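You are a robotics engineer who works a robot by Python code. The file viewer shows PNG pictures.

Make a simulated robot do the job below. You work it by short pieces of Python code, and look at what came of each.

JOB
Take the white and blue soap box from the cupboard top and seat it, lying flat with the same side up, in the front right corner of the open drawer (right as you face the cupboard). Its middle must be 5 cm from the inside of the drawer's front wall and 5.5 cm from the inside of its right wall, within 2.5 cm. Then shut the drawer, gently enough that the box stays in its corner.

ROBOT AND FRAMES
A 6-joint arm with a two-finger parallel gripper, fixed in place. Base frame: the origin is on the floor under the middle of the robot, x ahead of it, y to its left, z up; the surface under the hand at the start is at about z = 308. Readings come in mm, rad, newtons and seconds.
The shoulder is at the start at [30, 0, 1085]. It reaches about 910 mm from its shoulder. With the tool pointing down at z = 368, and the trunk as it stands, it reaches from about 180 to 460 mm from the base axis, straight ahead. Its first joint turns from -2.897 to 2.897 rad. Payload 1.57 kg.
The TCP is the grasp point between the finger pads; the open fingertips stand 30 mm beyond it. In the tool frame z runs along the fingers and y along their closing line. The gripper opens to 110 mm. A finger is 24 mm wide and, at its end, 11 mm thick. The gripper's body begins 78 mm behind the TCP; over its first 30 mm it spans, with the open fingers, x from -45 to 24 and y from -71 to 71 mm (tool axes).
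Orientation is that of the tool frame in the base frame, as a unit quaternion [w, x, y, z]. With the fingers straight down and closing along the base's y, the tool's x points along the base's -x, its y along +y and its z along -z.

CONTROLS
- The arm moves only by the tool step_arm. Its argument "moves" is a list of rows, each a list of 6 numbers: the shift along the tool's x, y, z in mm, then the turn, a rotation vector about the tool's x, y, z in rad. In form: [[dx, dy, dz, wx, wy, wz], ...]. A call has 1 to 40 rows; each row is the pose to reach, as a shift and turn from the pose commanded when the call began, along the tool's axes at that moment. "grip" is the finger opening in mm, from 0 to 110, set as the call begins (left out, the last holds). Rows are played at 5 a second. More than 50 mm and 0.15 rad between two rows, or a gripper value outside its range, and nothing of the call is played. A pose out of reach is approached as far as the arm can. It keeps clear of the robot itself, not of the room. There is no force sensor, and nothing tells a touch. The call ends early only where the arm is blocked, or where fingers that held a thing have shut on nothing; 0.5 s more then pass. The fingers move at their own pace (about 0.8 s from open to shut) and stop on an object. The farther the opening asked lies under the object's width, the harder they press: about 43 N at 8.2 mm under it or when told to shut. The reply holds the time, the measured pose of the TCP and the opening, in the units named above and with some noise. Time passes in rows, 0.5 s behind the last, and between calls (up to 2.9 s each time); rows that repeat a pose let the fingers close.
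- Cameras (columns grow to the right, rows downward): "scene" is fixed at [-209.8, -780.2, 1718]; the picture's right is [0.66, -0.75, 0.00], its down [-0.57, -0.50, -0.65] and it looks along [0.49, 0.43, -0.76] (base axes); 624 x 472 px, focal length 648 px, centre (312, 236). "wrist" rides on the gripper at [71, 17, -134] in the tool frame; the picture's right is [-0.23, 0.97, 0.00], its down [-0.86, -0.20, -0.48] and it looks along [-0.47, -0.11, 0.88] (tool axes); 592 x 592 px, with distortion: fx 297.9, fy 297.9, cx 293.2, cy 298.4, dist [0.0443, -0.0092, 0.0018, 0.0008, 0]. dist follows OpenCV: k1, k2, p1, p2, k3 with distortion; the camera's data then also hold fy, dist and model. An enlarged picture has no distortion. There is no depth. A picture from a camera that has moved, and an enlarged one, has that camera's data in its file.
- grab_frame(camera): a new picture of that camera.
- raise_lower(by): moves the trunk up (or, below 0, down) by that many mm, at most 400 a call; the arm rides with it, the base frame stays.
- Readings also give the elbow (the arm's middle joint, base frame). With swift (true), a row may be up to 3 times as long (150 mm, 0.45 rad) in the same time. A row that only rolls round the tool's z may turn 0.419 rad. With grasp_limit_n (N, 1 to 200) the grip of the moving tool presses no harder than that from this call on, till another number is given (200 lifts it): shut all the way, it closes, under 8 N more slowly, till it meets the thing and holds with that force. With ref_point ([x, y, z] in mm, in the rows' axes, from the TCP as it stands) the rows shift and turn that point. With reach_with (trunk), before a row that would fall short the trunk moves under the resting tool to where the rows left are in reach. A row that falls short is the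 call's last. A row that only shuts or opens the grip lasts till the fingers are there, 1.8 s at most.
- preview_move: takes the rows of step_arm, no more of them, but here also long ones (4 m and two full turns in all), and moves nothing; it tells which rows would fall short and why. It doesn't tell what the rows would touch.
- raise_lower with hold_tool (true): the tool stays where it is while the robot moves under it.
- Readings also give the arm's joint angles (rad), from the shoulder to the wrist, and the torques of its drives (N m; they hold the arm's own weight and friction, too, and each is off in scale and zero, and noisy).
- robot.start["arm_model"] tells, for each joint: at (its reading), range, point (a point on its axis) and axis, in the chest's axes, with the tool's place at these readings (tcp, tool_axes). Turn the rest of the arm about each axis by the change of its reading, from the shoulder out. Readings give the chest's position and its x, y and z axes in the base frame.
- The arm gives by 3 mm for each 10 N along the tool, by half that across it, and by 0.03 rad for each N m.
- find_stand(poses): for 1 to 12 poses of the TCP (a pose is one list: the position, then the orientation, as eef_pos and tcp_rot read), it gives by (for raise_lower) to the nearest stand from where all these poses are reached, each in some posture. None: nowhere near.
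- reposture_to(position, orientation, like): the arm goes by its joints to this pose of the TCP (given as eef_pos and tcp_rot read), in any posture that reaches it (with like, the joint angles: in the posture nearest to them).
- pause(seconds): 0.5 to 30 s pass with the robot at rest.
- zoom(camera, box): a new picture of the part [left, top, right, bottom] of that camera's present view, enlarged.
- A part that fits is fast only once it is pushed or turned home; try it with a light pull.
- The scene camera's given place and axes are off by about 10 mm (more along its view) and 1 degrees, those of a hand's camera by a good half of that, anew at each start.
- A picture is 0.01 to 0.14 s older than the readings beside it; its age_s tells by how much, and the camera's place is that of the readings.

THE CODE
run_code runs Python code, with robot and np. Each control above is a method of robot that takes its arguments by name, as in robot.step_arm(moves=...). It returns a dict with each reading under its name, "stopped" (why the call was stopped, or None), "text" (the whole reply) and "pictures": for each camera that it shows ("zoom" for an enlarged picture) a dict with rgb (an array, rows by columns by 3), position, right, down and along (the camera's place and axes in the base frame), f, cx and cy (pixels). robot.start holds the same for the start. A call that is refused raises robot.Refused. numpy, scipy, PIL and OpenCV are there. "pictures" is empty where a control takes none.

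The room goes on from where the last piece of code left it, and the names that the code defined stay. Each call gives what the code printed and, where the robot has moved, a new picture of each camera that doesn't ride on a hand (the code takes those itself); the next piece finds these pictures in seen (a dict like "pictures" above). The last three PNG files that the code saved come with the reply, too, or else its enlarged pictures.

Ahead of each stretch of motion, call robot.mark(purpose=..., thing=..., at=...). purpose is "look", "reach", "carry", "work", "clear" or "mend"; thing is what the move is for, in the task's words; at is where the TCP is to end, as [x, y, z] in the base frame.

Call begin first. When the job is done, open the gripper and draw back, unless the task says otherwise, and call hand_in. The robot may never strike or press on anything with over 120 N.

Request:
begin()

```text
The code runs in /workdir/runs/start0.
clock: 0.0
eef_pos: [316.6, -284.4, 1165.5]
tcp_rot: [-0.001, 0.0, 1.0, 0.0]
finger_gap: 110.2
joint angles: [0.78, 0.143, 0.0, 1.578, -0.52, 1.707, -1.3]
joint torques: [0.05, -12.37, 0.14, -7.04, 0.0, 0.03, -0.14]
elbow: [88.9, -59.4, 1417.2]
trunk travel left (down, up): [-78.0, 512.0]
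chest position: [-0.3, -0.7, 1084.7]
chest axes: [[1.0, 0.0, 0.0], [0.0, 1.0, 0.0], [0.0, 0.0, 1.0]]
at 0 s; pictures: scene
```

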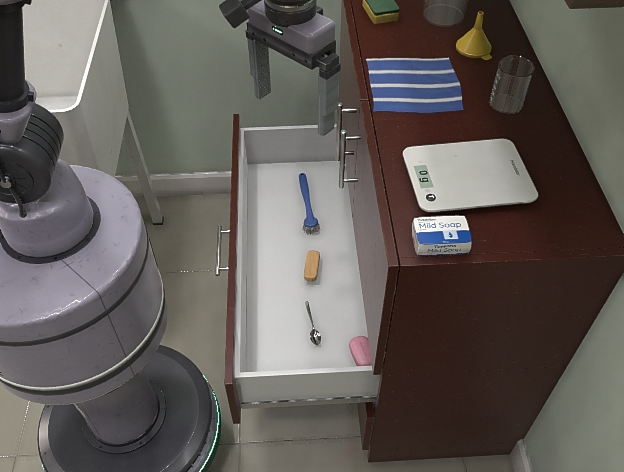

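```python
import pprint
s=robot.start
for k,v in s.items():
    if k!='pictures': print(k, v)
for k,p in s['pictures'].items():
    print(k,{a:b for a,b in p.items() if a!='rgb'})
w=robot.grab_frame(camera='wrist')
print(w['text'])
p=w['pictures']['wrist']; print({a:b for a,b in p.items() if a!='rgb'})
from PIL import Image
Image.fromarray(p['rgb']).save('w0.png')
Image.fromarray(s['pictures']['scene']['rgb']).resize((1248,944),Image.LANCZOS).save('s0.png')
```

```text
stopped None
text clock: 0.0
eef_pos: [316.6, -284.4, 1165.5]
tcp_rot: [-0.001, 0.0, 1.0, 0.0]
finger_gap: 110.2
joint angles: [0.78, 0.143, 0.0, 1.578, -0.52, 1.707, -1.3]
joint torques: [0.05, -12.37, 0.14, -7.04, 0.0, 0.03, -0.14]
elbow: [88.9, -59.4, 1417.2]
trunk travel left (down, up): [-78.0, 512.0]
chest position: [-0.3, -0.7, 1084.7]
chest axes: [[1.0, 0.0, 0.0], [0.0, 1.0, 0.0], [0.0, 0.0, 1.0]]
clock 0.0
eef_pos [316.6, -284.4, 1165.5]
tcp_rot [-0.001, 0.0, 1.0, 0.0]
finger_gap 110.2
joint angles [0.78, 0.143, 0.0, 1.578, -0.52, 1.707, -1.3]
joint torques [0.05, -12.37, 0.14, -7.04, 0.0, 0.03, -0.14]
elbow [88.9, -59.4, 1417.2]
trunk travel left (down, up) [-78.0, 512.0]
chest position [-0.3, -0.7, 1084.7]
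chest axes [[1.0, 0.0, 0.0], [0.0, 1.0, 0.0], [0.0, 0.0, 1.0]]
arm_model {'at': [0.77964, 0.14259, 0.0, 1.5776, -0.52028, 1.70623, -1.29992], 'range': [[-2.86234, 2.86234], [-1.46608, 2.05949], [0.0, 0.0], [0.03491, 2.56563], [-2.86234, 2.86234], [-2.86234, 2.86234], [-3.00197, 3.00197]], 'point': [[30.0, 0.0, -161.9], [30.0, 0.0, 0.0], [40.4, -10.3, 101.9], [90.4, -59.7, 334.5], [165.6, -134.0, 355.5], [317.0, -283.8, 323.5], [317.0, -283.8, 253.5]], 'axis': [[0.0, 0.0, -1.0], [0.703, 0.7111, 0.0], [0.0, 0.0, 0.0], [0.703, 0.7111, 0.0], [0.7032, -0.6952, -0.1489], [0.8344, 0.2317, -0.5001], [0.0001, 0.0, -1.0]], 'slides': [False, False, False, False, False, False, False], 'tcp': [317.1, -283.8, 80.5], 'tool_axes': [[-1.0, 0.0, -0.0001], [0.0, 1.0, 0.0], [0.0001, 0.0, -1.0]]}
scene {'position': array([-209.8, -780.2, 1718. ]), 'right': array([ 0.659 , -0.7521,  0.    ]), 'down': array([-0.57  , -0.4994, -0.6525]), 'along': array([ 0.4907,  0.43  , -0.7578]), 'f': 648.4, 'cx': 312.0, 'cy': 236.0, 'age_s': 0.072}
wrist {'position': array([ 245. , -265.8, 1298.2]), 'right': array([ 2.279e-01,  9.736e-01, -1.000e-04]), 'down': array([ 0.8547, -0.2   ,  0.4792]), 'along': array([ 0.4664, -0.1093, -0.8778]), 'f': 297.9, 'cx': 293.2, 'cy': 298.4, 'fy': 297.9, 'dist': array([ 0.0443, -0.0092,  0.0018,  0.0008,  0.    ]), 'model': 'radial', 'age_s': 0.037}
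taken
{'position': array([ 245. , -265.8, 1298.2]), 'right': array([ 2.279e-01,  9.736e-01, -1.000e-04]), 'down': array([ 0.8547, -0.2   ,  0.4792]), 'along': array([ 0.4664, -0.1093, -0.8778]), 'f': 297.9, 'cx': 293.2, 'cy': 298.4, 'fy': 297.9, 'dist': array([ 0.0443, -0.0092,  0.0018,  0.0008,  0.    ]), 'model': 'radial', 'age_s': 0.037}
at 0 s; pictures: w0.png, s0.png
```

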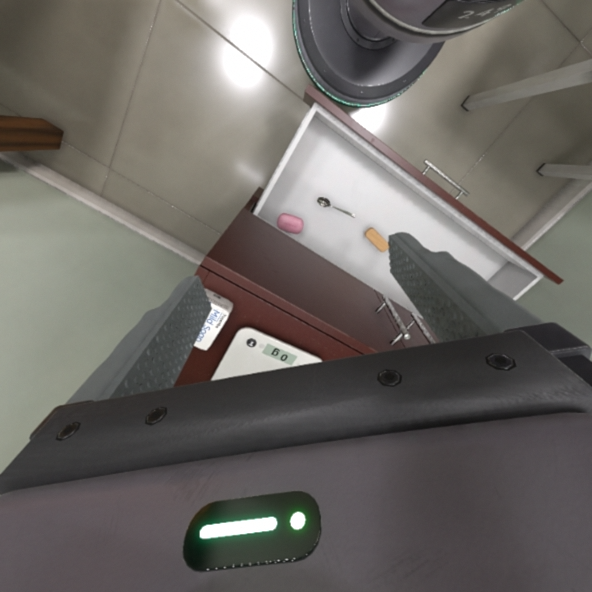

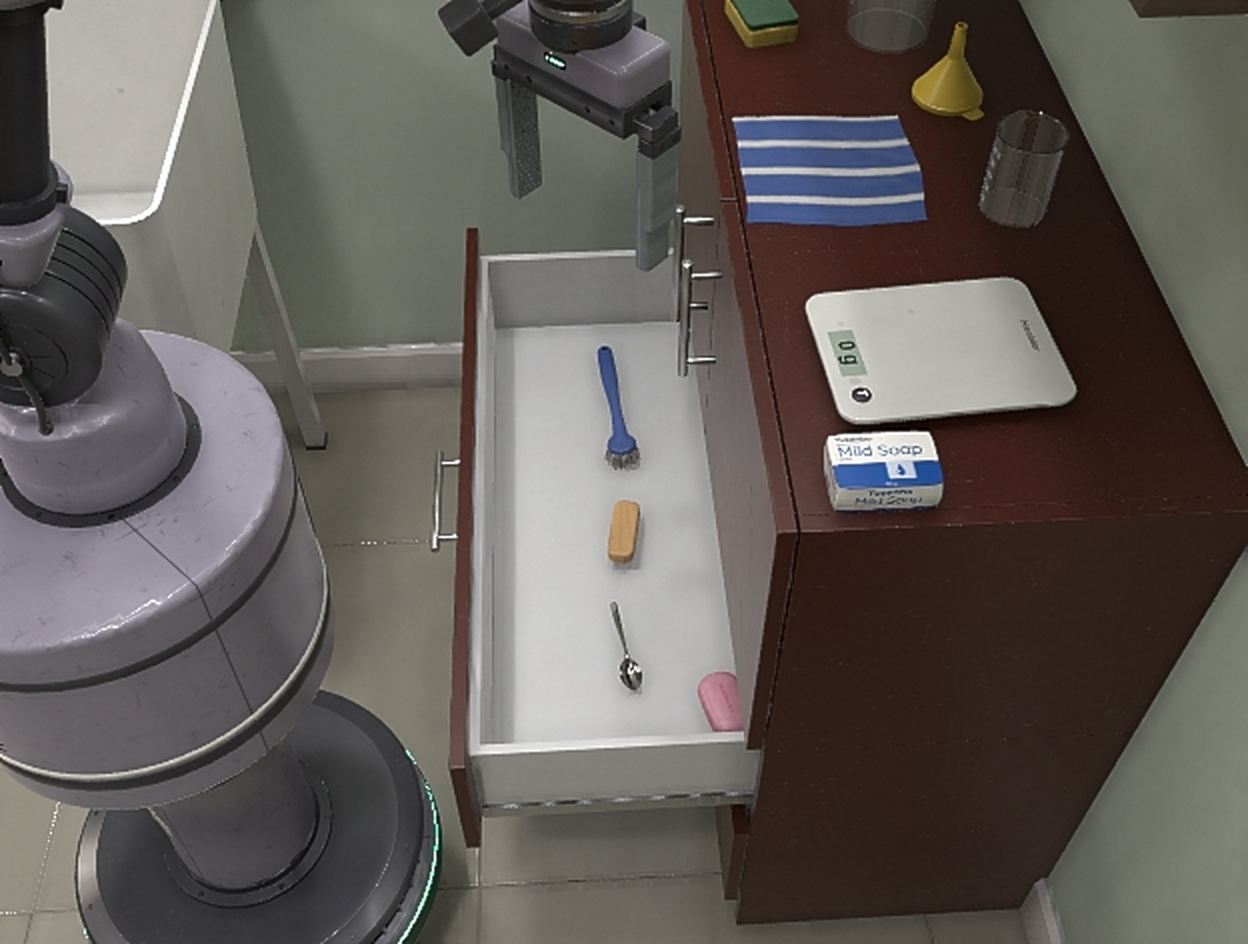

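```python
Z={}
def zoom(name,cam,box):
    r=robot.zoom(camera=cam,box=box)
    p=r['pictures']['zoom']; Z[name]=p
    Image.fromarray(p['rgb']).save(name+'.png')
    print(name,p['rgb'].shape,{a:b for a,b in p.items() if a!='rgb'})
    return p
W0=w['pictures']['wrist']; S0=s['pictures']['scene']
zoom('zs_box','scene',[390,190,490,290])
zoom('zs_dr','scene',[210,300,390,440])
zoom('zw_dr','wrist',[230,70,410,250])
```

```text
zs_box (472, 624, 3) {'position': array([-209.8, -780.2, 1718. ]), 'right': array([ 0.659 , -0.7521,  0.    ]), 'down': array([-0.57  , -0.4994, -0.6525]), 'along': array([ 0.4907,  0.43  , -0.7578]), 'f': 3060.5, 'cx': -292.2, 'cy': 217.1, 'age_s': 0.072}
zs_dr (472, 624, 3) {'position': array([-209.8, -780.2, 1718. ]), 'right': array([ 0.659 , -0.7521,  0.    ]), 'down': array([-0.57  , -0.4994, -0.6525]), 'along': array([ 0.4907,  0.43  , -0.7578]), 'f': 2186.1, 'cx': 352.5, 'cy': -215.8, 'age_s': 0.072}
zw_dr (592, 592, 3) {'position': array([ 245. , -265.8, 1298.2]), 'right': array([ 2.279e-01,  9.736e-01, -1.000e-04]), 'down': array([ 0.8547, -0.2   ,  0.4792]), 'along': array([ 0.4664, -0.1093, -0.8778]), 'f': 985.5, 'cx': 208.6, 'cy': 746.4, 'age_s': 0.037}
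at 0 s; pictures: zs_box.png, zs_dr.png, zw_dr.png
```

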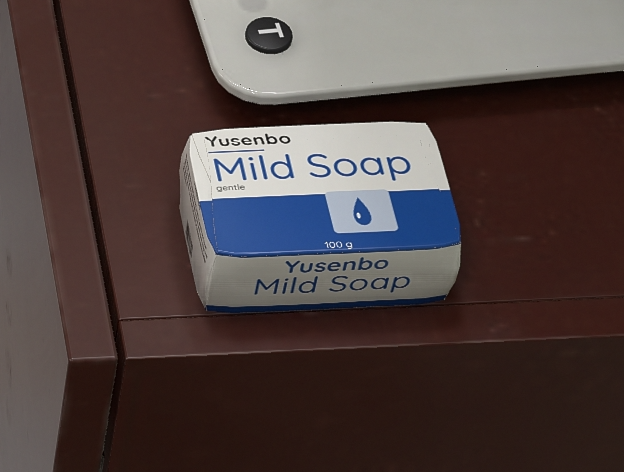

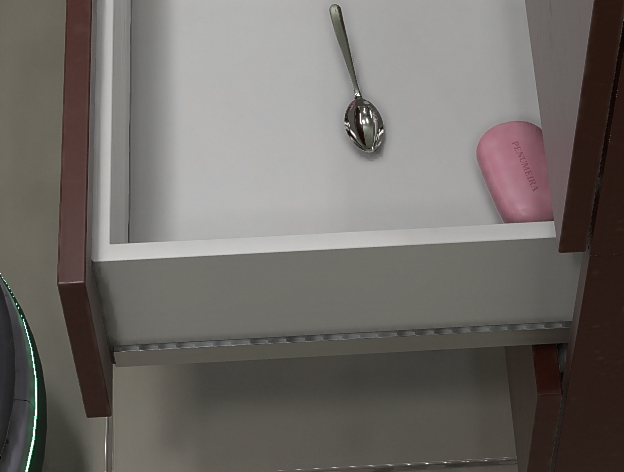

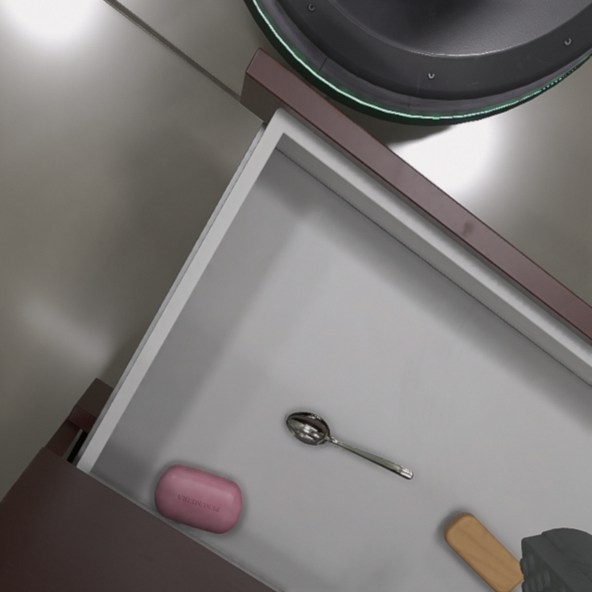

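```python
zoom('zw_box','wrist',[170,250,310,390])
zoom('zw_h','wrist',[400,140,580,320])
zoom('zs_h','scene',[190,100,390,290])
```

```text
zw_box (592, 592, 3) {'position': array([ 245. , -265.8, 1298.2]), 'right': array([ 2.279e-01,  9.736e-01, -1.000e-04]), 'down': array([ 0.8547, -0.2   ,  0.4792]), 'along': array([ 0.4664, -0.1093, -0.8778]), 'f': 1264.5, 'cx': 520.0, 'cy': 205.4, 'age_s': 0.037}
zw_h (592, 592, 3) {'position': array([ 245. , -265.8, 1298.2]), 'right': array([ 2.279e-01,  9.736e-01, -1.000e-04]), 'down': array([ 0.8547, -0.2   ,  0.4792]), 'along': array([ 0.4664, -0.1093, -0.8778]), 'f': 992.5, 'cx': -341.2, 'cy': 520.6, 'age_s': 0.037}
zs_h (472, 624, 3) {'position': array([-209.8, -780.2, 1718. ]), 'right': array([ 0.659 , -0.7521,  0.    ]), 'down': array([-0.57  , -0.4994, -0.6525]), 'along': array([ 0.4907,  0.43  , -0.7578]), 'f': 1610.8, 'cx': 366.7, 'cy': 337.9, 'age_s': 0.072}
at 0 s; pictures: zw_box.png, zw_h.png, zs_h.png
```

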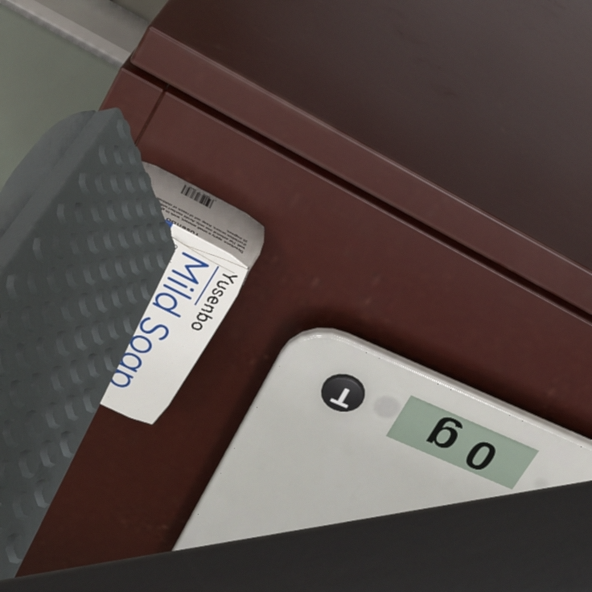

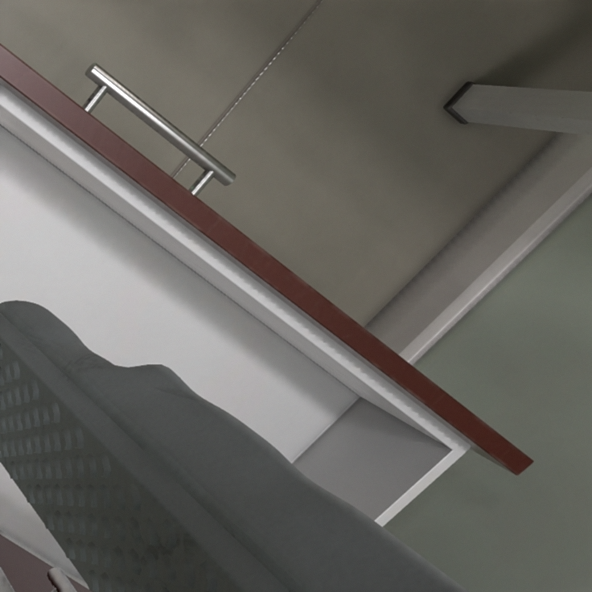

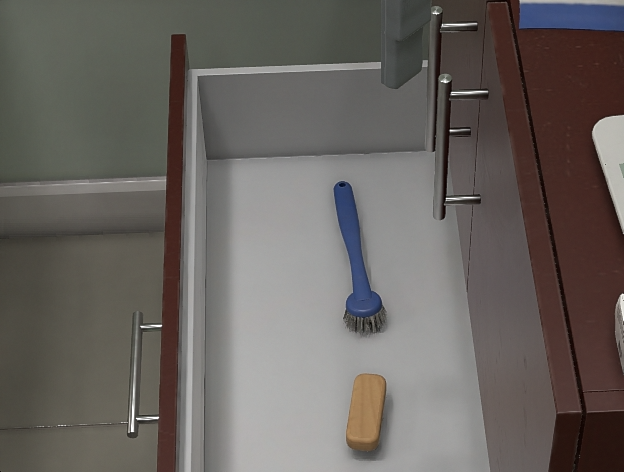

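```python
import cv2
np.set_printoptions(precision=1,suppress=True)
def ray(p,u,v):
    if 'dist' in p and p.get('dist') is not None:
        K=np.array([[p['f'],0,p['cx']],[0,p.get('fy',p['f']),p['cy']],[0,0,1]])
        x,y=cv2.undistortPoints(np.array([[[u,v]]],float),K,np.array(p['dist']))[0,0]
    else:
        x=(u-p['cx'])/p['f'];y=(v-p['cy'])/p['f']
    d=x*np.array(p['right'])+y*np.array(p['down'])+np.array(p['along'])
    return np.array(p['position'],float),d/np.linalg.norm(d)
def tri(*obs):
    A=np.zeros((3,3));b=np.zeros(3);R=[]
    for p,u,v in obs:
        o,d=ray(p,u,v);M=np.eye(3)-np.outer(d,d);A+=M;b+=M@o;R.append((o,M))
    X=np.linalg.solve(A,b)
    return X,[float(np.round(np.linalg.norm(M@(X-o)),1)) for o,M in R]
def onz(p,u,v,z):
    o,d=ray(p,u,v);return o+d*(z-o[2])/d[2]
def proj(p,X):
    X=np.atleast_2d(np.array(X,float))-p['position']
    c=np.stack([X@p['right'],X@p['down'],X@p['along']],1)
    K=np.array([[p['f'],0,p['cx']],[0,p.get('fy',p['f']),p['cy']],[0,0,1]])
    dist=np.array(p['dist']) if p.get('dist') is not None else np.zeros(5)
    return cv2.projectPoints(c,np.zeros(3),np.zeros(3),K,dist)[0][:,0]
F={
'T':((Z['zs_box'],269,34),(Z['zw_box'],342,393)),
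'boxtop_back_left':((Z['zs_box'],426,122),(Z['zw_box'],153,424)),
'boxtop_front_left':((Z['zs_box'],191,134),(Z['zw_box'],249,268)),
'door_top_corner_front':((Z['zs_box'],69,360),(Z['zw_box'],150,28)),
'door_top_corner_back':((Z['zs_box'],115,358),(Z['zw_box'],131,61)),
'side_top_corner':((Z['zs_box'],126,359),(Z['zw_box'],122,68)),
'dr_inner_corner_top':((Z['zs_dr'],110,244),(Z['zw_dr'],284,133)),
'dr_front_outer_top':((Z['zs_dr'],58,283),(Z['zw_dr'],259,48)),
'dr_front_inner_top':((Z['zs_dr'],84,282),(Z['zw_dr'],246,71)),
'spoon_tip':((Z['zs_dr'],335,5),(Z['zw_dr'],412,475)),
'spoon_bowl':((Z['zs_dr'],364,125),(Z['zw_dr'],308,428)),
'h_right':((Z['zs_h'],132,434),(Z['zw_h'],90,70)),
'h_left':((Z['zs_h'],137,314),(Z['zw_h'],233,181)),
'dr_left_inner_top':((Z['zs_h'],197,76),(Z['zw_h'],452,450)),
'dr_left_inner_bot':((Z['zs_h'],207,160),(Z['zw_h'],360,397)),
'dr_front_left_outer':((Z['zs_h'],171,34),(Z['zw_h'],534,461)),
'dr_front_left_inner':((Z['zs_h'],186,34),(Z['zw_h'],519,475)),
}
for k,o in F.items(): print(k,*tri(*o))
```

```text
T [ 534.4 -407.7  886.1] [2.3, 2.3]
boxtop_back_left [ 523.5 -481.4  898.6] [2.5, 2.5]
boxtop_front_left [ 462.9 -420.4  898.5] [2.4, 2.4]
door_top_corner_front [ 375.4 -435.2  863.7] [1.9, 1.9]
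door_top_corner_back [ 386.3 -446.9  863.8] [2.3, 2.3]
side_top_corner [ 387.7 -450.6  865. ] [2.2, 2.2]
dr_inner_corner_top [ 210.9 -201.8  451.6] [0.8, 0.8]
dr_front_outer_top [ 160.  -211.2  483.2] [0.7, 0.7]
dr_front_inner_top [ 170.9 -222.8  483.3] [1.0, 1.0]
spoon_tip [ 516.  -124.3  318.4] [1.4, 1.4]
spoon_bowl [ 446.4 -215.7  325.4] [0.6, 0.6]
h_right [392.2  70.3 388.6] [0.2, 0.2]
h_left [514.8 194.5 379.7] [0.4, 0.4]
dr_left_inner_top [796.5 375.5 442.2] [0.2, 0.2]
dr_left_inner_bot [798.2 375.1 302.5] [0.1, 0.1]
dr_front_left_outer [802.4 422.6 478. ] [0.2, 0.2]
dr_front_left_inner [822.1 419.4 467.9] [1.2, 1.2]
at 0 s; pictures: none, as the robot has not moved
```

```python
zoom('zs_grip','scene',[200,0,380,140])
zoom('zs_left','scene',[0,0,312,236])
zoom('zs_base','scene',[0,200,360,472])
```

```text
zs_grip (472, 624, 3) {'position': array([-209.8, -780.2, 1718. ]), 'right': array([ 0.7, -0.8,  0. ]), 'down': array([-0.6, -0.5, -0.7]), 'along': array([ 0.5,  0.4, -0.8]), 'f': 2186.1, 'cx': 386.2, 'cy': 795.7, 'age_s': 0.072}
zs_left (472, 624, 3) {'position': array([-209.8, -780.2, 1718. ]), 'right': array([ 0.7, -0.8,  0. ]), 'down': array([-0.6, -0.5, -0.7]), 'along': array([ 0.5,  0.4, -0.8]), 'f': 1296.8, 'cx': 624.0, 'cy': 472.0, 'age_s': 0.072}
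zs_base (472, 624, 3) {'position': array([-209.8, -780.2, 1718. ]), 'right': array([ 0.7, -0.8,  0. ]), 'down': array([-0.6, -0.5, -0.7]), 'along': array([ 0.5,  0.4, -0.8]), 'f': 1123.9, 'cx': 540.8, 'cy': 62.9, 'age_s': 0.072}
at 0 s; pictures: zs_grip.png, zs_left.png, zs_base.png
```

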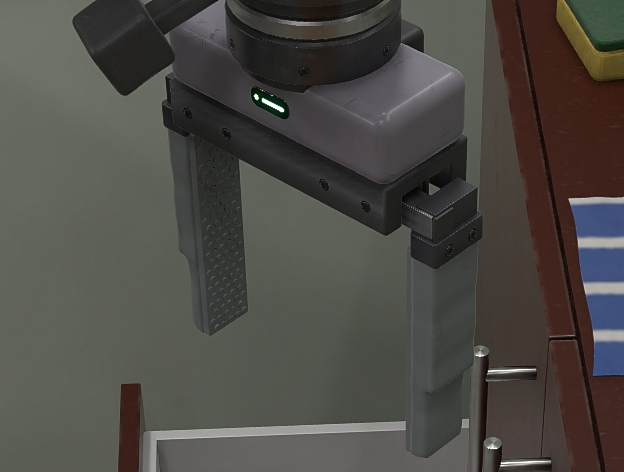

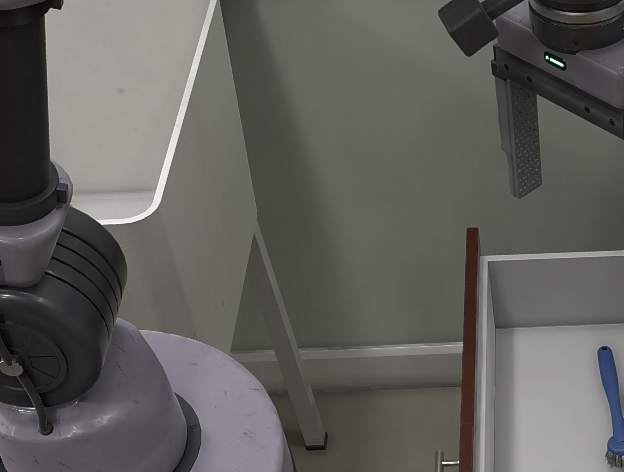

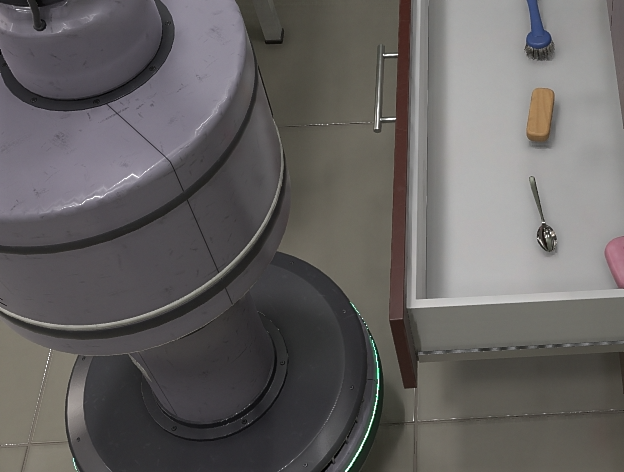

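```python
from scipy.spatial.transform import Rotation as Rot
from PIL import ImageDraw
def q2R(q): return Rot.from_quat([q[1],q[2],q[3],q[0]]).as_matrix()
def R2q(R):
    q=Rot.from_matrix(R).as_quat(); return [float(q[3]),float(q[0]),float(q[1]),float(q[2])]
P0=np.array(s['eef_pos']);R0=q2R(s['tcp_rot'])
p=Z['zs_grip']
im=Image.fromarray(p['rgb']).resize((1248,944),Image.LANCZOS);d=ImageDraw.Draw(im)
def boxedges(lo,hi):
    c=[np.array([x,y,z]) for x in (lo[0],hi[0]) for y in (lo[1],hi[1]) for z in (lo[2],hi[2])]
    return [(c[i],c[j]) for i in range(8) for j in range(i+1,8) if bin(i^j).count('1')==1]
def drawbox(d,p,P,R,lo,hi,col,sc=2):
    for a,b in boxedges(lo,hi):
        q=proj(p,[P+R@a,P+R@b])*sc
        d.line([tuple(q[0]),tuple(q[1])],fill=col)
drawbox(d,p,P0,R0,[-12,55,-78],[12,66,30],'red')
drawbox(d,p,P0,R0,[-12,-66,-78],[12,-55,30],'red')
drawbox(d,p,P0,R0,[-24,-52,-108],[24,52,-78],'yellow')
q=proj(p,P0+R0@np.array([71,17,-134]))[0]*2;d.ellipse([q[0]-4,q[1]-4,q[0]+4,q[1]+4],outline='cyan')
im.save('g.png')
```

```text
at 0 s; pictures: g.png
```

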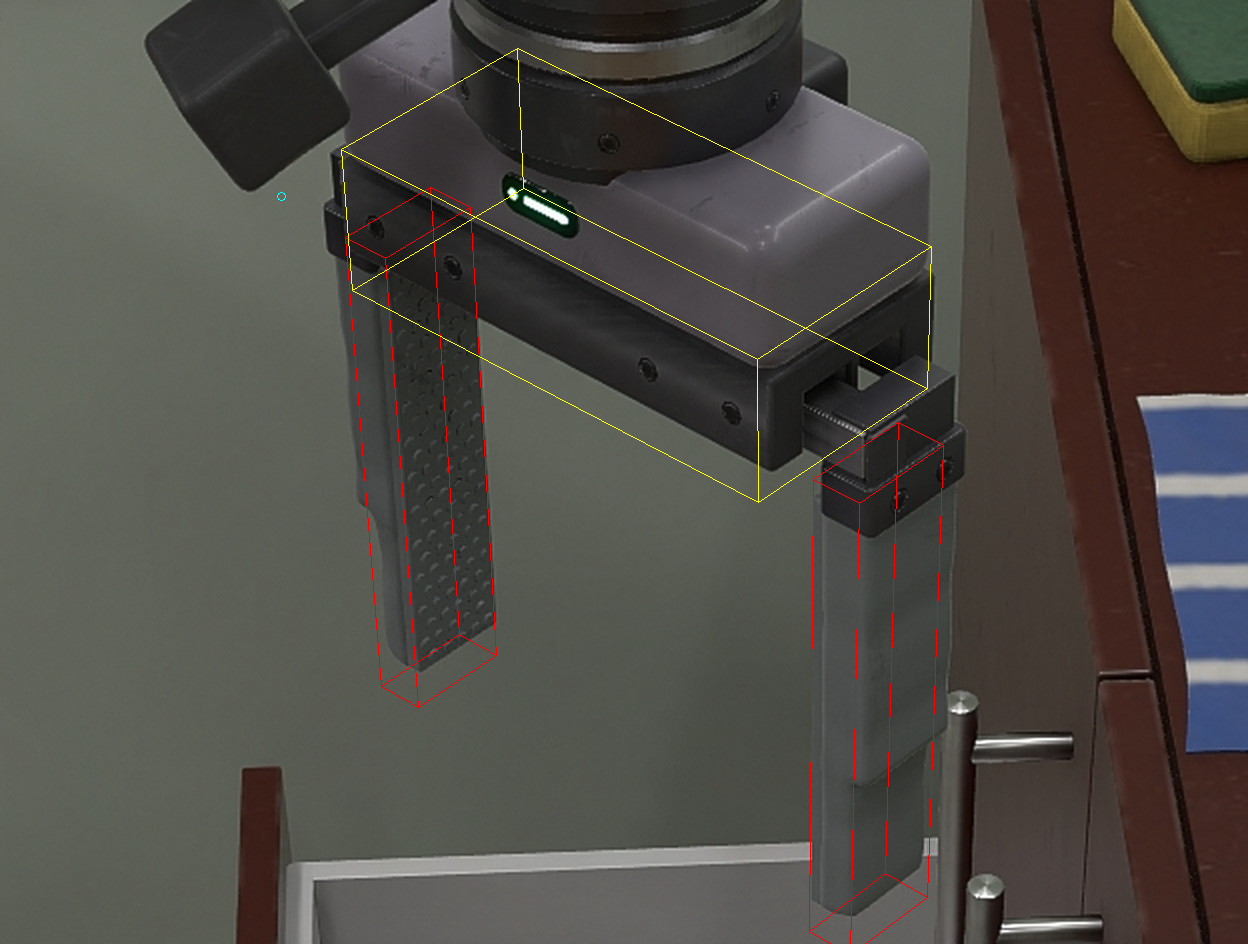

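```python
from scipy.optimize import least_squares
AM=s['arm_model']
q_at=np.array(AM['at']);pts=np.array(AM['point']);axs=np.array(AM['axis']);rng=np.array(AM['range'])
Rt0=np.array(AM['tool_axes']).T
idx=[0,1,3,4,5,6]
def fk(q,ch=1084.7,allp=False):
    R=np.eye(3);t=np.zeros(3);J=[]
    for i in range(7):
        J.append(R@pts[i]+t+[0,0,ch])
        if i==2: continue
        a=axs[i]/np.linalg.norm(axs[i])
        Ri=Rot.from_rotvec(a*(q[i]-q_at[i])).as_matrix()
        t=R@(pts[i]-Ri@pts[i])+t;R=R@Ri
    P=R@np.array(AM['tcp'])+t+[0,0,ch]
    if allp: return P,R@Rt0,np.array(J)
    return P,R@Rt0
def ik(P,R,q0,ch=1084.7):
    def f(x):
        q=np.zeros(7);q[idx]=x
        p,r=fk(q,ch)
        return np.r_[p-P,300*Rot.from_matrix(r@R.T).as_rotvec()]
    x0=np.clip(np.array(q0)[idx],rng[idx,0]+1e-4,rng[idx,1]-1e-4)
    r=least_squares(f,x0,bounds=(rng[idx,0],rng[idx,1]))
    q=np.zeros(7);q[idx]=r.x
    return q,np.linalg.norm(r.fun)
ang=np.radians(-45.4)
U=np.array([np.cos(ang),np.sin(ang),0]);V=np.array([-np.sin(ang),np.cos(ang),0]);ZZ=np.array([0,0,1.])
def c2b(u,v,z): return u*U+v*V+z*ZZ
def b2c(P): return np.array([np.dot(P,U),np.dot(P,V),np.dot(P,ZZ)]).T
def Rtool(x,z):
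    z=np.array(z,float);z/=np.linalg.norm(z);x=np.array(x,float);x-=z*(x@z);x/=np.linalg.norm(x)
    return np.stack([x,np.cross(z,x),z],1)
def track(way,q,ch=1084.7,n=10,pr=True):
    for (Pa,Ra),(Pb,Rb) in zip(way[:-1],way[1:]):
        rv=Rot.from_matrix(Rb@Ra.T).as_rotvec();worst=0
        for t in np.linspace(0,1,n+1)[1:]:
            q,e=ik(Pa+(Pb-Pa)*t,Rot.from_rotvec(rv*t).as_matrix()@Ra,q,ch);worst=max(worst,e)
        J=fk(q,ch,True)[2]
        if pr: print(b2c(Pb),np.round(q,2).tolist(),round(worst,1),'elb',b2c(J[3]),'w5',b2c(J[5]))
    return q
for k,o in F.items(): print(k,b2c(tri(*o)[0]))
q0=np.array(s['joint angles'])
Rg=Rtool(-U,-ZZ);Rb=Rtool(V,-ZZ);Ra=Rtool(U,-ZZ)
for ch in (1084.7,1010):
  print('B',ch)
  q1,_=ik(P0,R0,q0,ch)
  track([(P0,R0),(c2b(667,5,1000),Rg),(c2b(667,5,900),Rg),(c2b(667,5,960),Rg),(c2b(450,60,940),Rb),(c2b(390,80,700),Rb),(c2b(360,65,550),Rb),(c2b(355,65,345),Rb)],q1,ch)
  print('A',ch)
  track([(P0,R0),(c2b(550,5,1100),Rb),(c2b(667,5,1000),Ra),(c2b(667,5,900),Ra),(c2b(667,5,960),Ra),(c2b(400,60,940),Ra),(c2b(390,80,700),Ra),(c2b(360,65,550),Ra),(c2b(355,65,345),Ra)],q1,ch)
```

```text
T [665.5  94.2 886.1]
boxtop_back_left [710.4  34.7 898.6]
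boxtop_front_left [624.4  34.4 898.5]
door_top_corner_front [573.5 -38.3 863.7]
door_top_corner_back [589.5 -38.7 863.8]
side_top_corner [593.1 -40.3 865. ]
dr_inner_corner_top [291.8   8.5 451.6]
dr_front_outer_top [262.8 -34.4 483.2]
dr_front_inner_top [278.6 -34.7 483.3]
spoon_tip [450.8 280.2 318.4]
spoon_bowl [467.  166.4 325.4]
h_right [225.3 328.6 388.6]
h_left [223.  503.1 379.7]
dr_left_inner_top [291.9 830.8 442.2]
dr_left_inner_bot [293.4 831.8 302.5]
dr_front_left_outer [262.5 868.1 478. ]
dr_front_left_inner [278.6 879.9 467.9]
B 1084.7
[ 667.    5. 1000.] [0.82, 1.22, 0.0, 0.22, -0.71, 2.09, -0.74] 0.9 elb [ 356.1   12.9 1166.9] w5 [ 665.8    5.  1242.8]
[667.   5. 900.] [0.82, 1.17, 0.0, 0.65, -0.47, 1.58, -0.49] 0.0 elb [ 351.    13.  1185.6] w5 [ 666.9    5.  1143. ]
[667.   5. 960.] [0.82, 1.14, 0.0, 0.52, -0.56, 1.79, -0.58] 0.0 elb [ 348.3   13.1 1194.1] w5 [ 666.9    5.  1203. ]
[450.  60. 940.] [0.7, 0.44, 0.0, 1.91, -0.24, 0.92, 1.42] 0.0 elb [ 199.8   37.5 1379.5] w5 [ 450.    60.1 1183. ]
[390.  80. 700.] [0.63, 0.95, 0.0, 2.07, -0.03, 0.13, 1.7] 0.0 elb [ 318.3   68.7 1253.5] w5 [390.   80.1 943. ]
[360.  65. 550.] [0.66, 1.39, 0.0, 1.88, 0.04, -0.14, 1.73] 0.0 elb [ 362.3   65.5 1111.9] w5 [360.   65.1 793. ]
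[355.  65. 345.] [0.66, 2.02, 0.0, 1.11, -0.01, 0.02, 1.7] 0.0 elb [312.6  59.6 904. ] w5 [355.   65.1 588. ]
A 1084.7
[ 550.    5. 1100.] [0.82, 0.55, 0.0, 1.18, -0.51, 1.69, 1.03] 0.0 elb [ 231.6   14.9 1358.1] w5 [ 550.     5.1 1343. ]
[ 667.    5. 1000.] [0.82, 1.22, 0.0, 0.22, -0.71, 2.09, 2.4] 1.0 elb [ 356.1   12.9 1166.9] w5 [ 665.8    5.  1242.8]
[667.   5. 900.] [0.82, 1.17, 0.0, 0.65, -0.47, 1.58, 2.65] 0.0 elb [ 351.1   13.  1185.2] w5 [ 667.1    5.  1143. ]
[667.   5. 960.] [0.82, 1.14, 0.0, 0.51, -0.56, 1.79, 2.56] 0.0 elb [ 348.4   13.1 1193.6] w5 [ 667.1    5.  1203. ]
[400.  60. 940.] [0.7, 0.33, 0.0, 2.09, -0.21, 0.84, 3.0] 3.1 elb [ 165.9   35.  1397.7] w5 [ 401.    57.  1183.4]
[390.  80. 700.] [0.65, 0.95, 0.0, 2.08, 0.22, 0.11, 3.0] 13.9 elb [ 319.1   63.5 1253.5] w5 [387.6  73.1 942.2]
[360.  65. 550.] [0.65, 1.39, 0.0, 1.86, 0.33, -0.1, 3.0] 9.9 elb [ 361.5   71.  1111.9] w5 [366.2  71.6 793.1]
[355.  65. 345.] [0.67, 2.01, 0.0, 1.11, 0.26, 0.02, 3.0] 10.4 elb [312.9  58.7 904.3] w5 [354.4  63.9 588.2]
B 1010
[ 667.    5. 1000.] [0.82, 1.11, 0.0, 0.22, -0.78, 2.21, -0.81] 18.1 elb [ 345.1   13.2 1128.5] w5 [ 644.5    5.6 1237.9]
[667.   5. 900.] [0.82, 1.15, 0.0, 0.45, -0.59, 1.87, -0.62] 15.4 elb [ 349.2   13.1 1116.5] w5 [ 666.9    5.  1143. ]
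[667.   5. 960.] [0.82, 1.17, 0.0, 0.22, -0.75, 2.15, -0.77] 8.1 elb [ 351.5   13.  1109.3] w5 [ 656.8    5.3 1201.1]
[450.  60. 940.] [0.7, 0.33, 0.0, 1.82, -0.32, 1.17, 1.34] 0.0 elb [ 164.9   34.4 1323.5] w5 [ 450.    60.1 1183. ]
[390.  80. 700.] [0.63, 0.74, 0.0, 2.15, -0.08, 0.3, 1.65] 0.0 elb [ 275.2   61.9 1239.9] w5 [390.   80.1 943. ]
[360.  65. 550.] [0.66, 1.17, 0.0, 2.05, 0.02, -0.09, 1.72] 0.0 elb [ 348.1   63.6 1111.7] w5 [360.   65.1 793. ]
[355.  65. 345.] [0.66, 1.77, 0.0, 1.46, 0.03, -0.11, 1.73] 0.0 elb [347.6  64.2 906.8] w5 [355.   65.1 588. ]
A 1010
[ 550.    5. 1100.] [0.82, 0.57, 0.0, 0.91, -0.68, 2.04, 0.86] 0.0 elb [ 237.9   14.7 1278.4] w5 [ 550.     5.1 1343. ]
[ 667.    5. 1000.] [0.82, 1.11, 0.0, 0.22, -0.78, 2.21, 2.33] 18.2 elb [ 345.1   13.2 1128.4] w5 [ 644.5    5.6 1237.9]
[667.   5. 900.] [0.82, 1.15, 0.0, 0.45, -0.6, 1.87, 2.52] 15.6 elb [ 349.5   13.1 1115.8] w5 [ 667.1    5.  1143. ]
[667.   5. 960.] [0.82, 1.17, 0.0, 0.22, -0.75, 2.15, 2.37] 8.2 elb [ 351.5   13.  1109.3] w5 [ 656.8    5.3 1201.1]
[400.  60. 940.] [0.69, 0.2, 0.0, 2.0, -0.3, 1.1, 2.94] 0.0 elb [ 123.6   31.8 1339.4] w5 [ 400.1   60.  1183. ]
[390.  80. 700.] [0.67, 0.74, 0.0, 2.16, 0.12, 0.28, 3.0] 15.4 elb [ 276.5   52.7 1239.9] w5 [388.9  66.4 941.8]
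[360.  65. 550.] [0.65, 1.16, 0.0, 2.04, 0.31, -0.07, 3.0] 12.7 elb [ 347.6   67.1 1111.9] w5 [363.5  69.2 793.4]
[355.  65. 345.] [0.65, 1.77, 0.0, 1.45, 0.32, -0.08, 3.0] 10.9 elb [346.8  68.3 905.9] w5 [359.3  70.  587.3]
at 0 s; pictures: none, as the robot has not moved
```

```python
p=Z['zs_box']
for n,(a,b,z) in dict(tfl=(191,134,898.5),tbl=(426,122,898.5),tbr=(459,243,898.5),tfr=(215,254,898.5),bfr=(207,310,865),bbr=(444,304,865),scale=(270,103,880)).items():
    print(n,b2c(onz(p,a,b,z)))
cmdP=P0.copy();cmdR=Rtool([-1,0,0],[0,0,-1])
def rows_from(poses):
    return [[float(x) for x in np.r_[cmdR.T@(P-cmdP),Rot.from_matrix(cmdR.T@R).as_rotvec()]] for P,R in poses]
LOG=[]
def play(poses,**kw):
    global cmdP,cmdR,last
    r=robot.step_arm(moves=rows_from(poses),**kw)
    cmdP,cmdR=poses[-1][0].copy(),poses[-1][1].copy()
    last=r;LOG.append(r)
    print(r['text']);print('stopped',r['stopped'],'cup',b2c(np.array(r['eef_pos'])),'cmd',b2c(cmdP),'roterr',np.round(Rot.from_matrix(q2R(r['tcp_rot'])@cmdR.T).as_rotvec(),3).tolist())
    return r
def slerp(Ra,Rb,t): return Rot.from_rotvec(Rot.from_matrix(Rb@Ra.T).as_rotvec()*t).as_matrix()@Ra
def ease(t): return 0.5-0.5*np.cos(np.pi*np.clip(t,0,1))
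def bez(C,t):
    C=[np.array(c,float) for c in C]
    while len(C)>1: C=[a+(b-a)*t for a,b in zip(C[:-1],C[1:])]
    return C[0]
def chk(poses):
    pp=[(cmdP,cmdR)]+poses
    print(len(poses),'max step',max(np.linalg.norm(a[0]-b[0]) for a,b in zip(pp[:-1],pp[1:])),max(Rot.from_matrix(a[1].T@b[1]).magnitude() for a,b in zip(pp[:-1],pp[1:])))
pre=c2b(660,6,975)
poses=[(bez([cmdP,c2b(600,10,1075),pre],ease(t)),slerp(cmdR,Rg,ease(t))) for t in np.linspace(0,1,14)[1:]]
chk(poses)
print(robot.preview_move(moves=rows_from(poses))['text'])
```

```text
tfl [626.6  36.5 898.5]
tbl [712.7  37.3 898.5]
tbr [712.1 -20.3 898.5]
tfr [625.8 -20.3 898.5]
bfr [627.4 -18.5 865. ]
bbr [712.8 -20.7 865. ]
scale [663.5  66.8 880. ]
13 max step 37.90235180075285 0.09551079207050794
every row is in reach
at 0 s; pictures: scene
```

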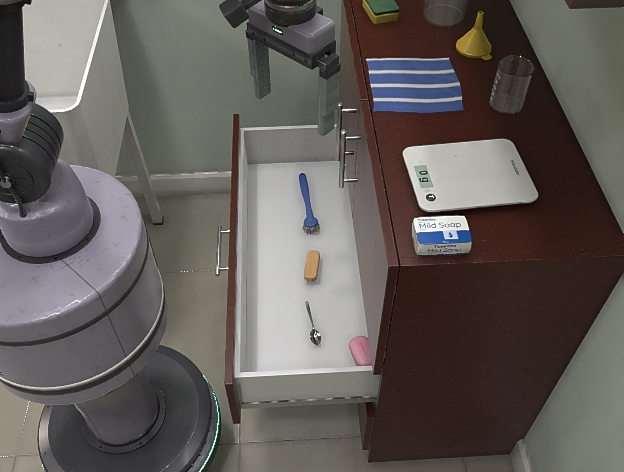

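```python
p=zoom('zs_up','scene',[474,0,624,113])
for z in (1400,1350,1300,1200): print(b2c(onz(S0,567,8,z)))
print('cupboard back',b2c(onz(S0,624,255,865)),b2c(onz(S0,511,0,865)))
print('sink leg',b2c(onz(S0,158,222,0)), 'sink corner',b2c(onz(S0,76,106,880)))
print('cupboard floor corners',b2c(onz(S0,368,461,0)),b2c(onz(S0,510,454,0)))
```

```text
zs_up (472, 624, 3) {'position': array([-209.8, -780.2, 1718. ]), 'right': array([ 0.7, -0.8,  0. ]), 'down': array([-0.6, -0.5, -0.7]), 'along': array([ 0.5,  0.4, -0.8]), 'f': 2697.4, 'cx': -673.9, 'cy': 981.8, 'age_s': 0.072}
[ 677. -159. 1400.]
[ 719.3  -74.4 1350. ]
[ 761.6   10.2 1300. ]
[ 846.1  179.4 1200. ]
cupboard back [976.3 -37.5 865. ] [1000.   792.4  865. ]
sink leg [-48.6 877.4  -0. ] sink corner [-14.2 404.7 880. ]
cupboard floor corners [598.6 -27.4   0. ] [985.2 -30.9   0. ]
at 0 s; pictures: zs_up.png
```

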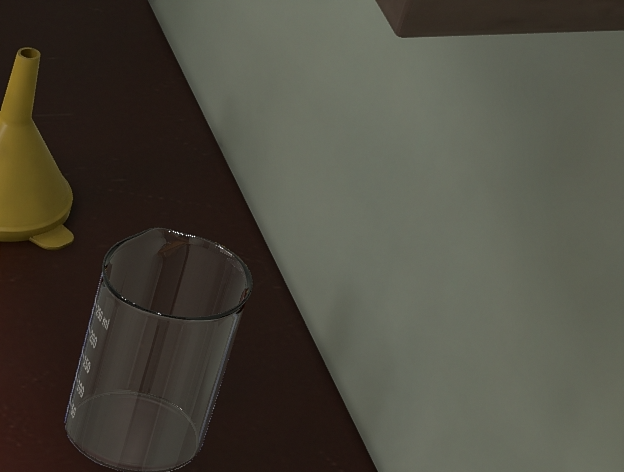

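```python
pre=c2b(662,8,962)
poses=[(bez([cmdP,c2b(610,10,1050),pre],ease(t)),slerp(cmdR,Rg,ease(t))) for t in np.linspace(0,1,14)[1:]]
chk(poses)
robot.mark(purpose='reach',thing='white and blue soap box',at=[float(x) for x in c2b(669,8,901)])
r1=play(poses,grip=88)
W1=robot.grab_frame(camera='wrist')['pictures']['wrist']
Image.fromarray(W1['rgb']).resize((1184,1184),Image.LANCZOS).save('w1.png')
zoom('zs1','scene',[370,110,530,280])
```

```text
13 max step 40.00289229969915 0.09551079207050794
clock: 3.0
eef_pos: [469.0, -464.4, 962.4]
tcp_rot: [-0.003, 0.387, 0.922, -0.001]
finger_gap: 87.9
joint angles: [0.812, 1.093, 0.0, 0.606, -0.539, 1.74, -0.552]
joint torques: [0.22, -26.1, 0.1, -7.17, 0.07, 0.04, -0.08]
elbow: [254.1, -231.3, 1211.0]
joints allow a turn about the tool's z of: [3.491, -2.443]
trunk travel left (down, up): [-78.0, 512.0]
chest position: [-0.0, -1.0, 1084.7]
chest axes: [[1.0, 0.0, -0.0003], [0.0, 1.0, 0.0003], [0.0003, -0.0003, 1.0]]
stopped None cup [660.    7.9 962.4] cmd [662.   8. 962.] roterr [0.0, 0.006, -0.002]
zs1 (472, 624, 3) {'position': array([-209.8, -780.2, 1718. ]), 'right': array([ 0.7, -0.8,  0. ]), 'down': array([-0.6, -0.5, -0.7]), 'along': array([ 0.5,  0.4, -0.8]), 'f': 1800.3, 'cx': -71.2, 'cy': 349.8, 'age_s': 0.056}
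at 3 s; pictures: scene, w1.png, zs1.png
```

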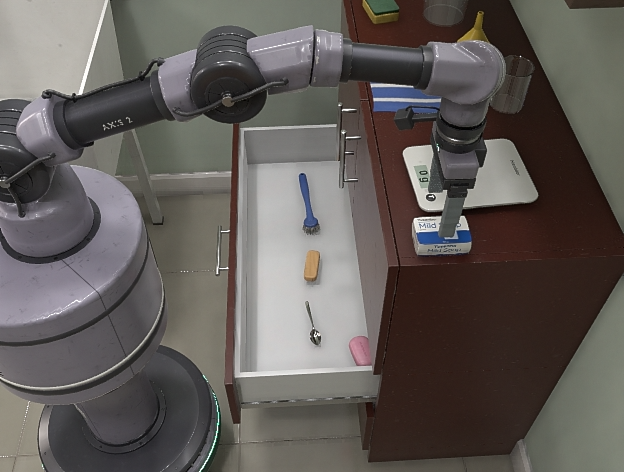

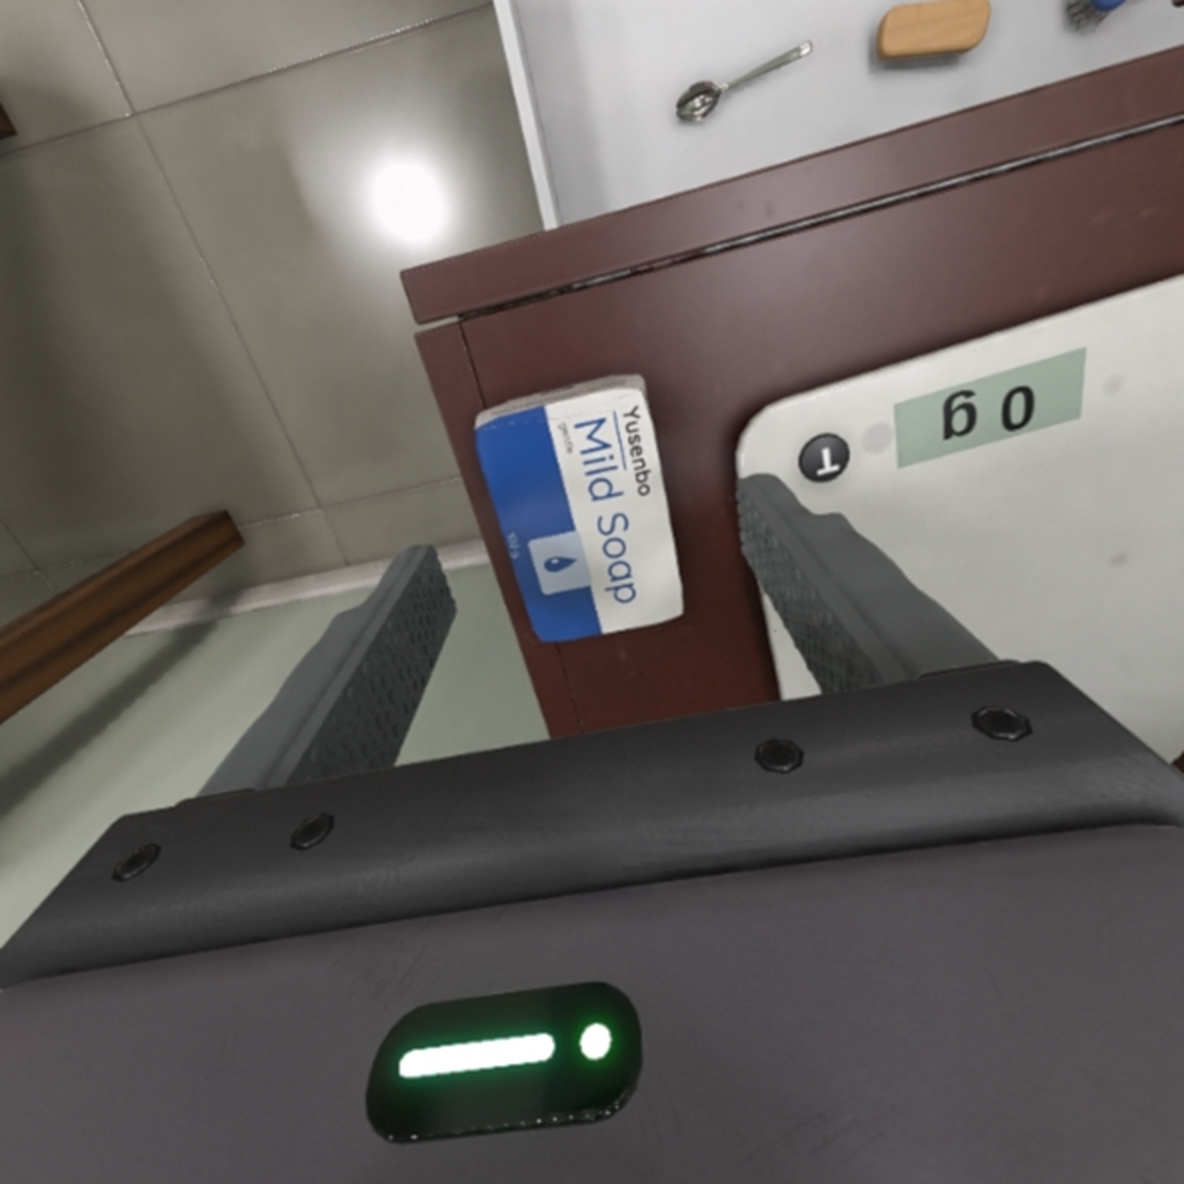

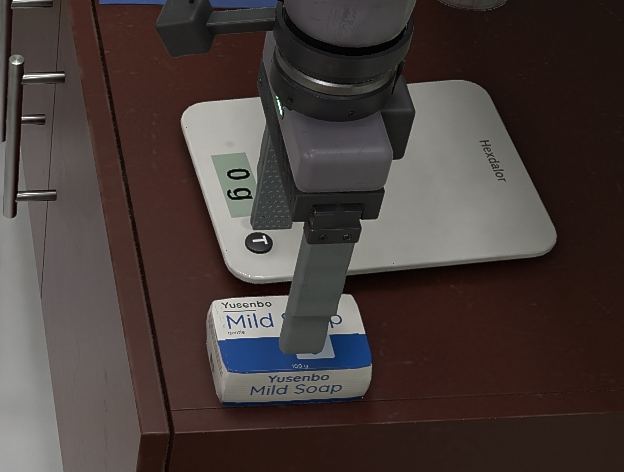

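```python
P1=np.array(r1['eef_pos']);R1=q2R(r1['tcp_rot'])
def iswrist(p): return abs(p['position'][2]-1718)>1
OBS={k:list(v) for k,v in F.items()}
del OBS['dr_front_left_inner']
h=lambda a,b:(W1,a/2-0.25,b/2-0.25)
OBS['T'].append(h(824,458))
OBS['boxtop_back_left'].append(h(683,616))
OBS['boxtop_front_left'].append(h(642,392))
OBS['door_top_corner_front'].append(h(401,272))
OBS['door_top_corner_back'].append(h(417,323))
OBS['side_top_corner'].append(h(415,334))
OBS['spoon_tip'].append(h(812,46))
OBS['spoon_bowl'].append(h(697,102))
OBS['drop']=[(Z['zs_box'],362,214),h(557,565)]
OBS['g_disp']=[(Z['zw_box'],412,396),h(894,404),(Z['zs1'],231,218)]
OBS['g_disp2']=[(Z['zw_box'],538,450),h(1086,348),(Z['zs1'],211,154)]
OBS['seam']=[(Z['zs_box'],119,319),(Z['zw_box'],165,91),h(460,321)]
# known points: (picture,u,v,world point,sigma mm)
KN=[]
for p,P,R,L in [(Z['zs_grip'],P0,R0,[(209,335,[12,55,30]),(247,311,[-12,55,30]),(426,458,[12,-66,30]),(462,434,[-12,-66,30])]),
                (Z['zs1'],P1,R1,[(252,229,[12,44,30]),(292,227,[-12,44,30]),(281,354,[12,-55,30]),(324,352,[-12,-55,30])]),
                (W1,P1,R1,[(216.5,272,[12,-44,30]),(228,303.5,[-12,-44,30]),(370,239,[12,44,30]),(371,275,[-12,44,30])])]:
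    for a,b,t in L: KN.append((p,a,b,P+R@np.array(t,float),1.5))
ZK={'dr_left_inner_bot':(308,2),'spoon_tip':(312,4),'spoon_bowl':(314,5)}
def corr(p,c):
    cc=c[6:12] if iswrist(p) else c[:6]
    M=np.stack([p['right'],p['down'],p['along']],1)
    M2=M@Rot.from_rotvec(cc[3:]).as_matrix()
    q=dict(p);q['position']=p['position']+M@cc[:3];q['right'],q['down'],q['along']=M2.T
    return q
def solve():
    def res(c):
        out=list(c[:6]/np.array([8,8,14,.013,.013,.013]))+list(c[6:12]/np.array([4,4,6,.007,.007,.007]))
        X={}
        for k,ob in OBS.items():
            rays=[ray(corr(p,c),a,b) for p,a,b in ob]
            x,_=tri(*[(corr(p,c),a,b) for p,a,b in ob])
            ws=[1/(0.5+0.0012*np.linalg.norm(x-o)) for o,d in rays]
            A=sum(w*w*(np.eye(3)-np.outer(d,d)) for w,(o,d) in zip(ws,rays));bb=sum(w*w*(np.eye(3)-np.outer(d,d))@o for w,(o,d) in zip(ws,rays))
            x=np.linalg.solve(A,bb);X[k]=x
            for w,(o,d) in zip(ws,rays): out+=list(w*np.cross(x-o,d))
            if k in ZK: out.append((x[2]-ZK[k][0])/ZK[k][1])
        for a,b in [('dr_inner_corner_top','dr_left_inner_top'),('dr_front_outer_top','dr_front_left_outer'),('h_right','h_left')]:
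            out.append((X[a][2]-X[b][2])/6)
        for p,a,b,x,sg in KN:
            o,d=ray(corr(p,c),a,b);out+=list(np.cross(x-o,d)/sg)
        res.X=X
        return np.array(out)
    r=least_squares(res,np.zeros(12),x_scale=np.array([8,8,8,.01,.01,.01]*2))
    res(r.x);print(np.round(r.x,4).tolist(),r.cost)
    for k,x in res.X.items(): print(k,b2c(x))
    return r.x,res.X
C,X=solve()
zt=X['drop'][2]
for a,b in [(477,427),(642,392),(683,616),(538,643),(500,530),(667,500)]: print(b2c(onz(corr(W1,C),a/2,b/2,zt)))
```

```text
[1.7877, 5.4742, 0.6973, -0.0022, -0.0019, 0.0008, -0.5634, 0.4527, 2.6317, 0.0052, -0.0036, -0.0068] 8.563218317318023
T [666.9  92.6 878.6]
boxtop_back_left [713.2  32.8 891.3]
boxtop_front_left [627.1  32.4 889.9]
door_top_corner_front [575.3 -41.3 856.3]
door_top_corner_back [591.5 -41.7 856. ]
side_top_corner [594.9 -43.3 857.7]
dr_inner_corner_top [291.4   1.7 446.8]
dr_front_outer_top [262.6 -41.2 478.5]
dr_front_inner_top [278.3 -41.5 478.6]
spoon_tip [449.9 274.  310.3]
spoon_bowl [466.7 158.8 320.1]
h_right [224.5 321.  383.8]
h_left [221.7 494.  376.2]
dr_left_inner_top [290.5 812.3 445.3]
dr_left_inner_bot [291.7 812.3 307.3]
dr_front_left_outer [261.7 844.9 484.4]
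drop [680.7 -10.  892.2]
g_disp [653.7 117.5 876.8]
g_disp2 [649.5 176.4 877.5]
seam [594.4 -25.8 858.4]
[625.8 -23.4 892.2]
[627.1  32.5 892.2]
[713.3  32.9 892.2]
[713.  -25.9 892.2]
[662.9 -26.6 892.2]
[665.1  34.5 892.2]
at 3 s; pictures: none, as the robot has not moved
```

```python
g=c2b(665,4,895)
robot.mark(purpose='reach',thing='white and blue soap box',at=[float(x) for x in g])
poses=[(bez([cmdP,g+[0,0,35],g],ease(t)),Rg) for t in np.linspace(0,1,7)[1:]]
chk(poses)
r=play(poses)
r2=play([(g,Rg)],grip=0,grasp_limit_n=20)
W2=robot.grab_frame(camera='wrist')['pictures']['wrist']
Image.fromarray(W2['rgb']).resize((1184,1184),Image.LANCZOS).save('w2.png')
zoom('zs2','scene',[380,160,510,280])
```

```text
6 max step 16.963425730081767 6.728096113522967e-17
clock: 4.6
eef_pos: [470.6, -469.6, 894.4]
tcp_rot: [-0.003, 0.387, 0.922, -0.001]
finger_gap: 87.9
joint angles: [0.817, 1.162, 0.0, 0.682, -0.459, 1.55, -0.478]
joint torques: [-0.15, -26.44, 0.26, -6.66, 0.09, -0.06, -0.06]
elbow: [254.2, -238.8, 1188.8]
joints allow a turn about the tool's z of: [3.491, -2.443]
trunk travel left (down, up): [-78.0, 512.0]
chest position: [-0.2, -0.9, 1084.7]
chest axes: [[1.0, 0.0, -0.0001], [0.0, 1.0, 0.0002], [0.0001, -0.0002, 1.0]]
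stopped None cup [664.8   5.3 894.4] cmd [665.   4. 895.] roterr [0.0, 0.006, -0.002]
clock: 6.8
eef_pos: [470.5, -469.6, 894.7]
tcp_rot: [-0.003, 0.387, 0.922, -0.001]
finger_gap: 61.1
joint angles: [0.817, 1.162, 0.0, 0.682, -0.459, 1.548, -0.478]
joint torques: [-0.35, -25.82, 0.31, -7.06, -0.11, 0.24, -0.12]
elbow: [255.8, -241.1, 1186.9]
joints allow a turn about the tool's z of: [3.491, -2.443]
trunk travel left (down, up): [-78.0, 512.0]
chest position: [-0.3, -0.7, 1084.7]
chest axes: [[1.0, 0.0, 0.0], [0.0, 1.0, 0.0], [0.0, 0.0, 1.0]]
stopped None cup [664.7   5.3 894.7] cmd [665.   4. 895.] roterr [0.0, 0.006, -0.002]
zs2 (472, 624, 3) {'position': array([-209.8, -780.2, 1718. ]), 'right': array([ 0.7, -0.8,  0. ]), 'down': array([-0.6, -0.5, -0.7]), 'along': array([ 0.5,  0.4, -0.8]), 'f': 2550.4, 'cx': -211.1, 'cy': 298.9, 'age_s': 0.085}
at 7 s; pictures: scene, w2.png, zs2.png
```

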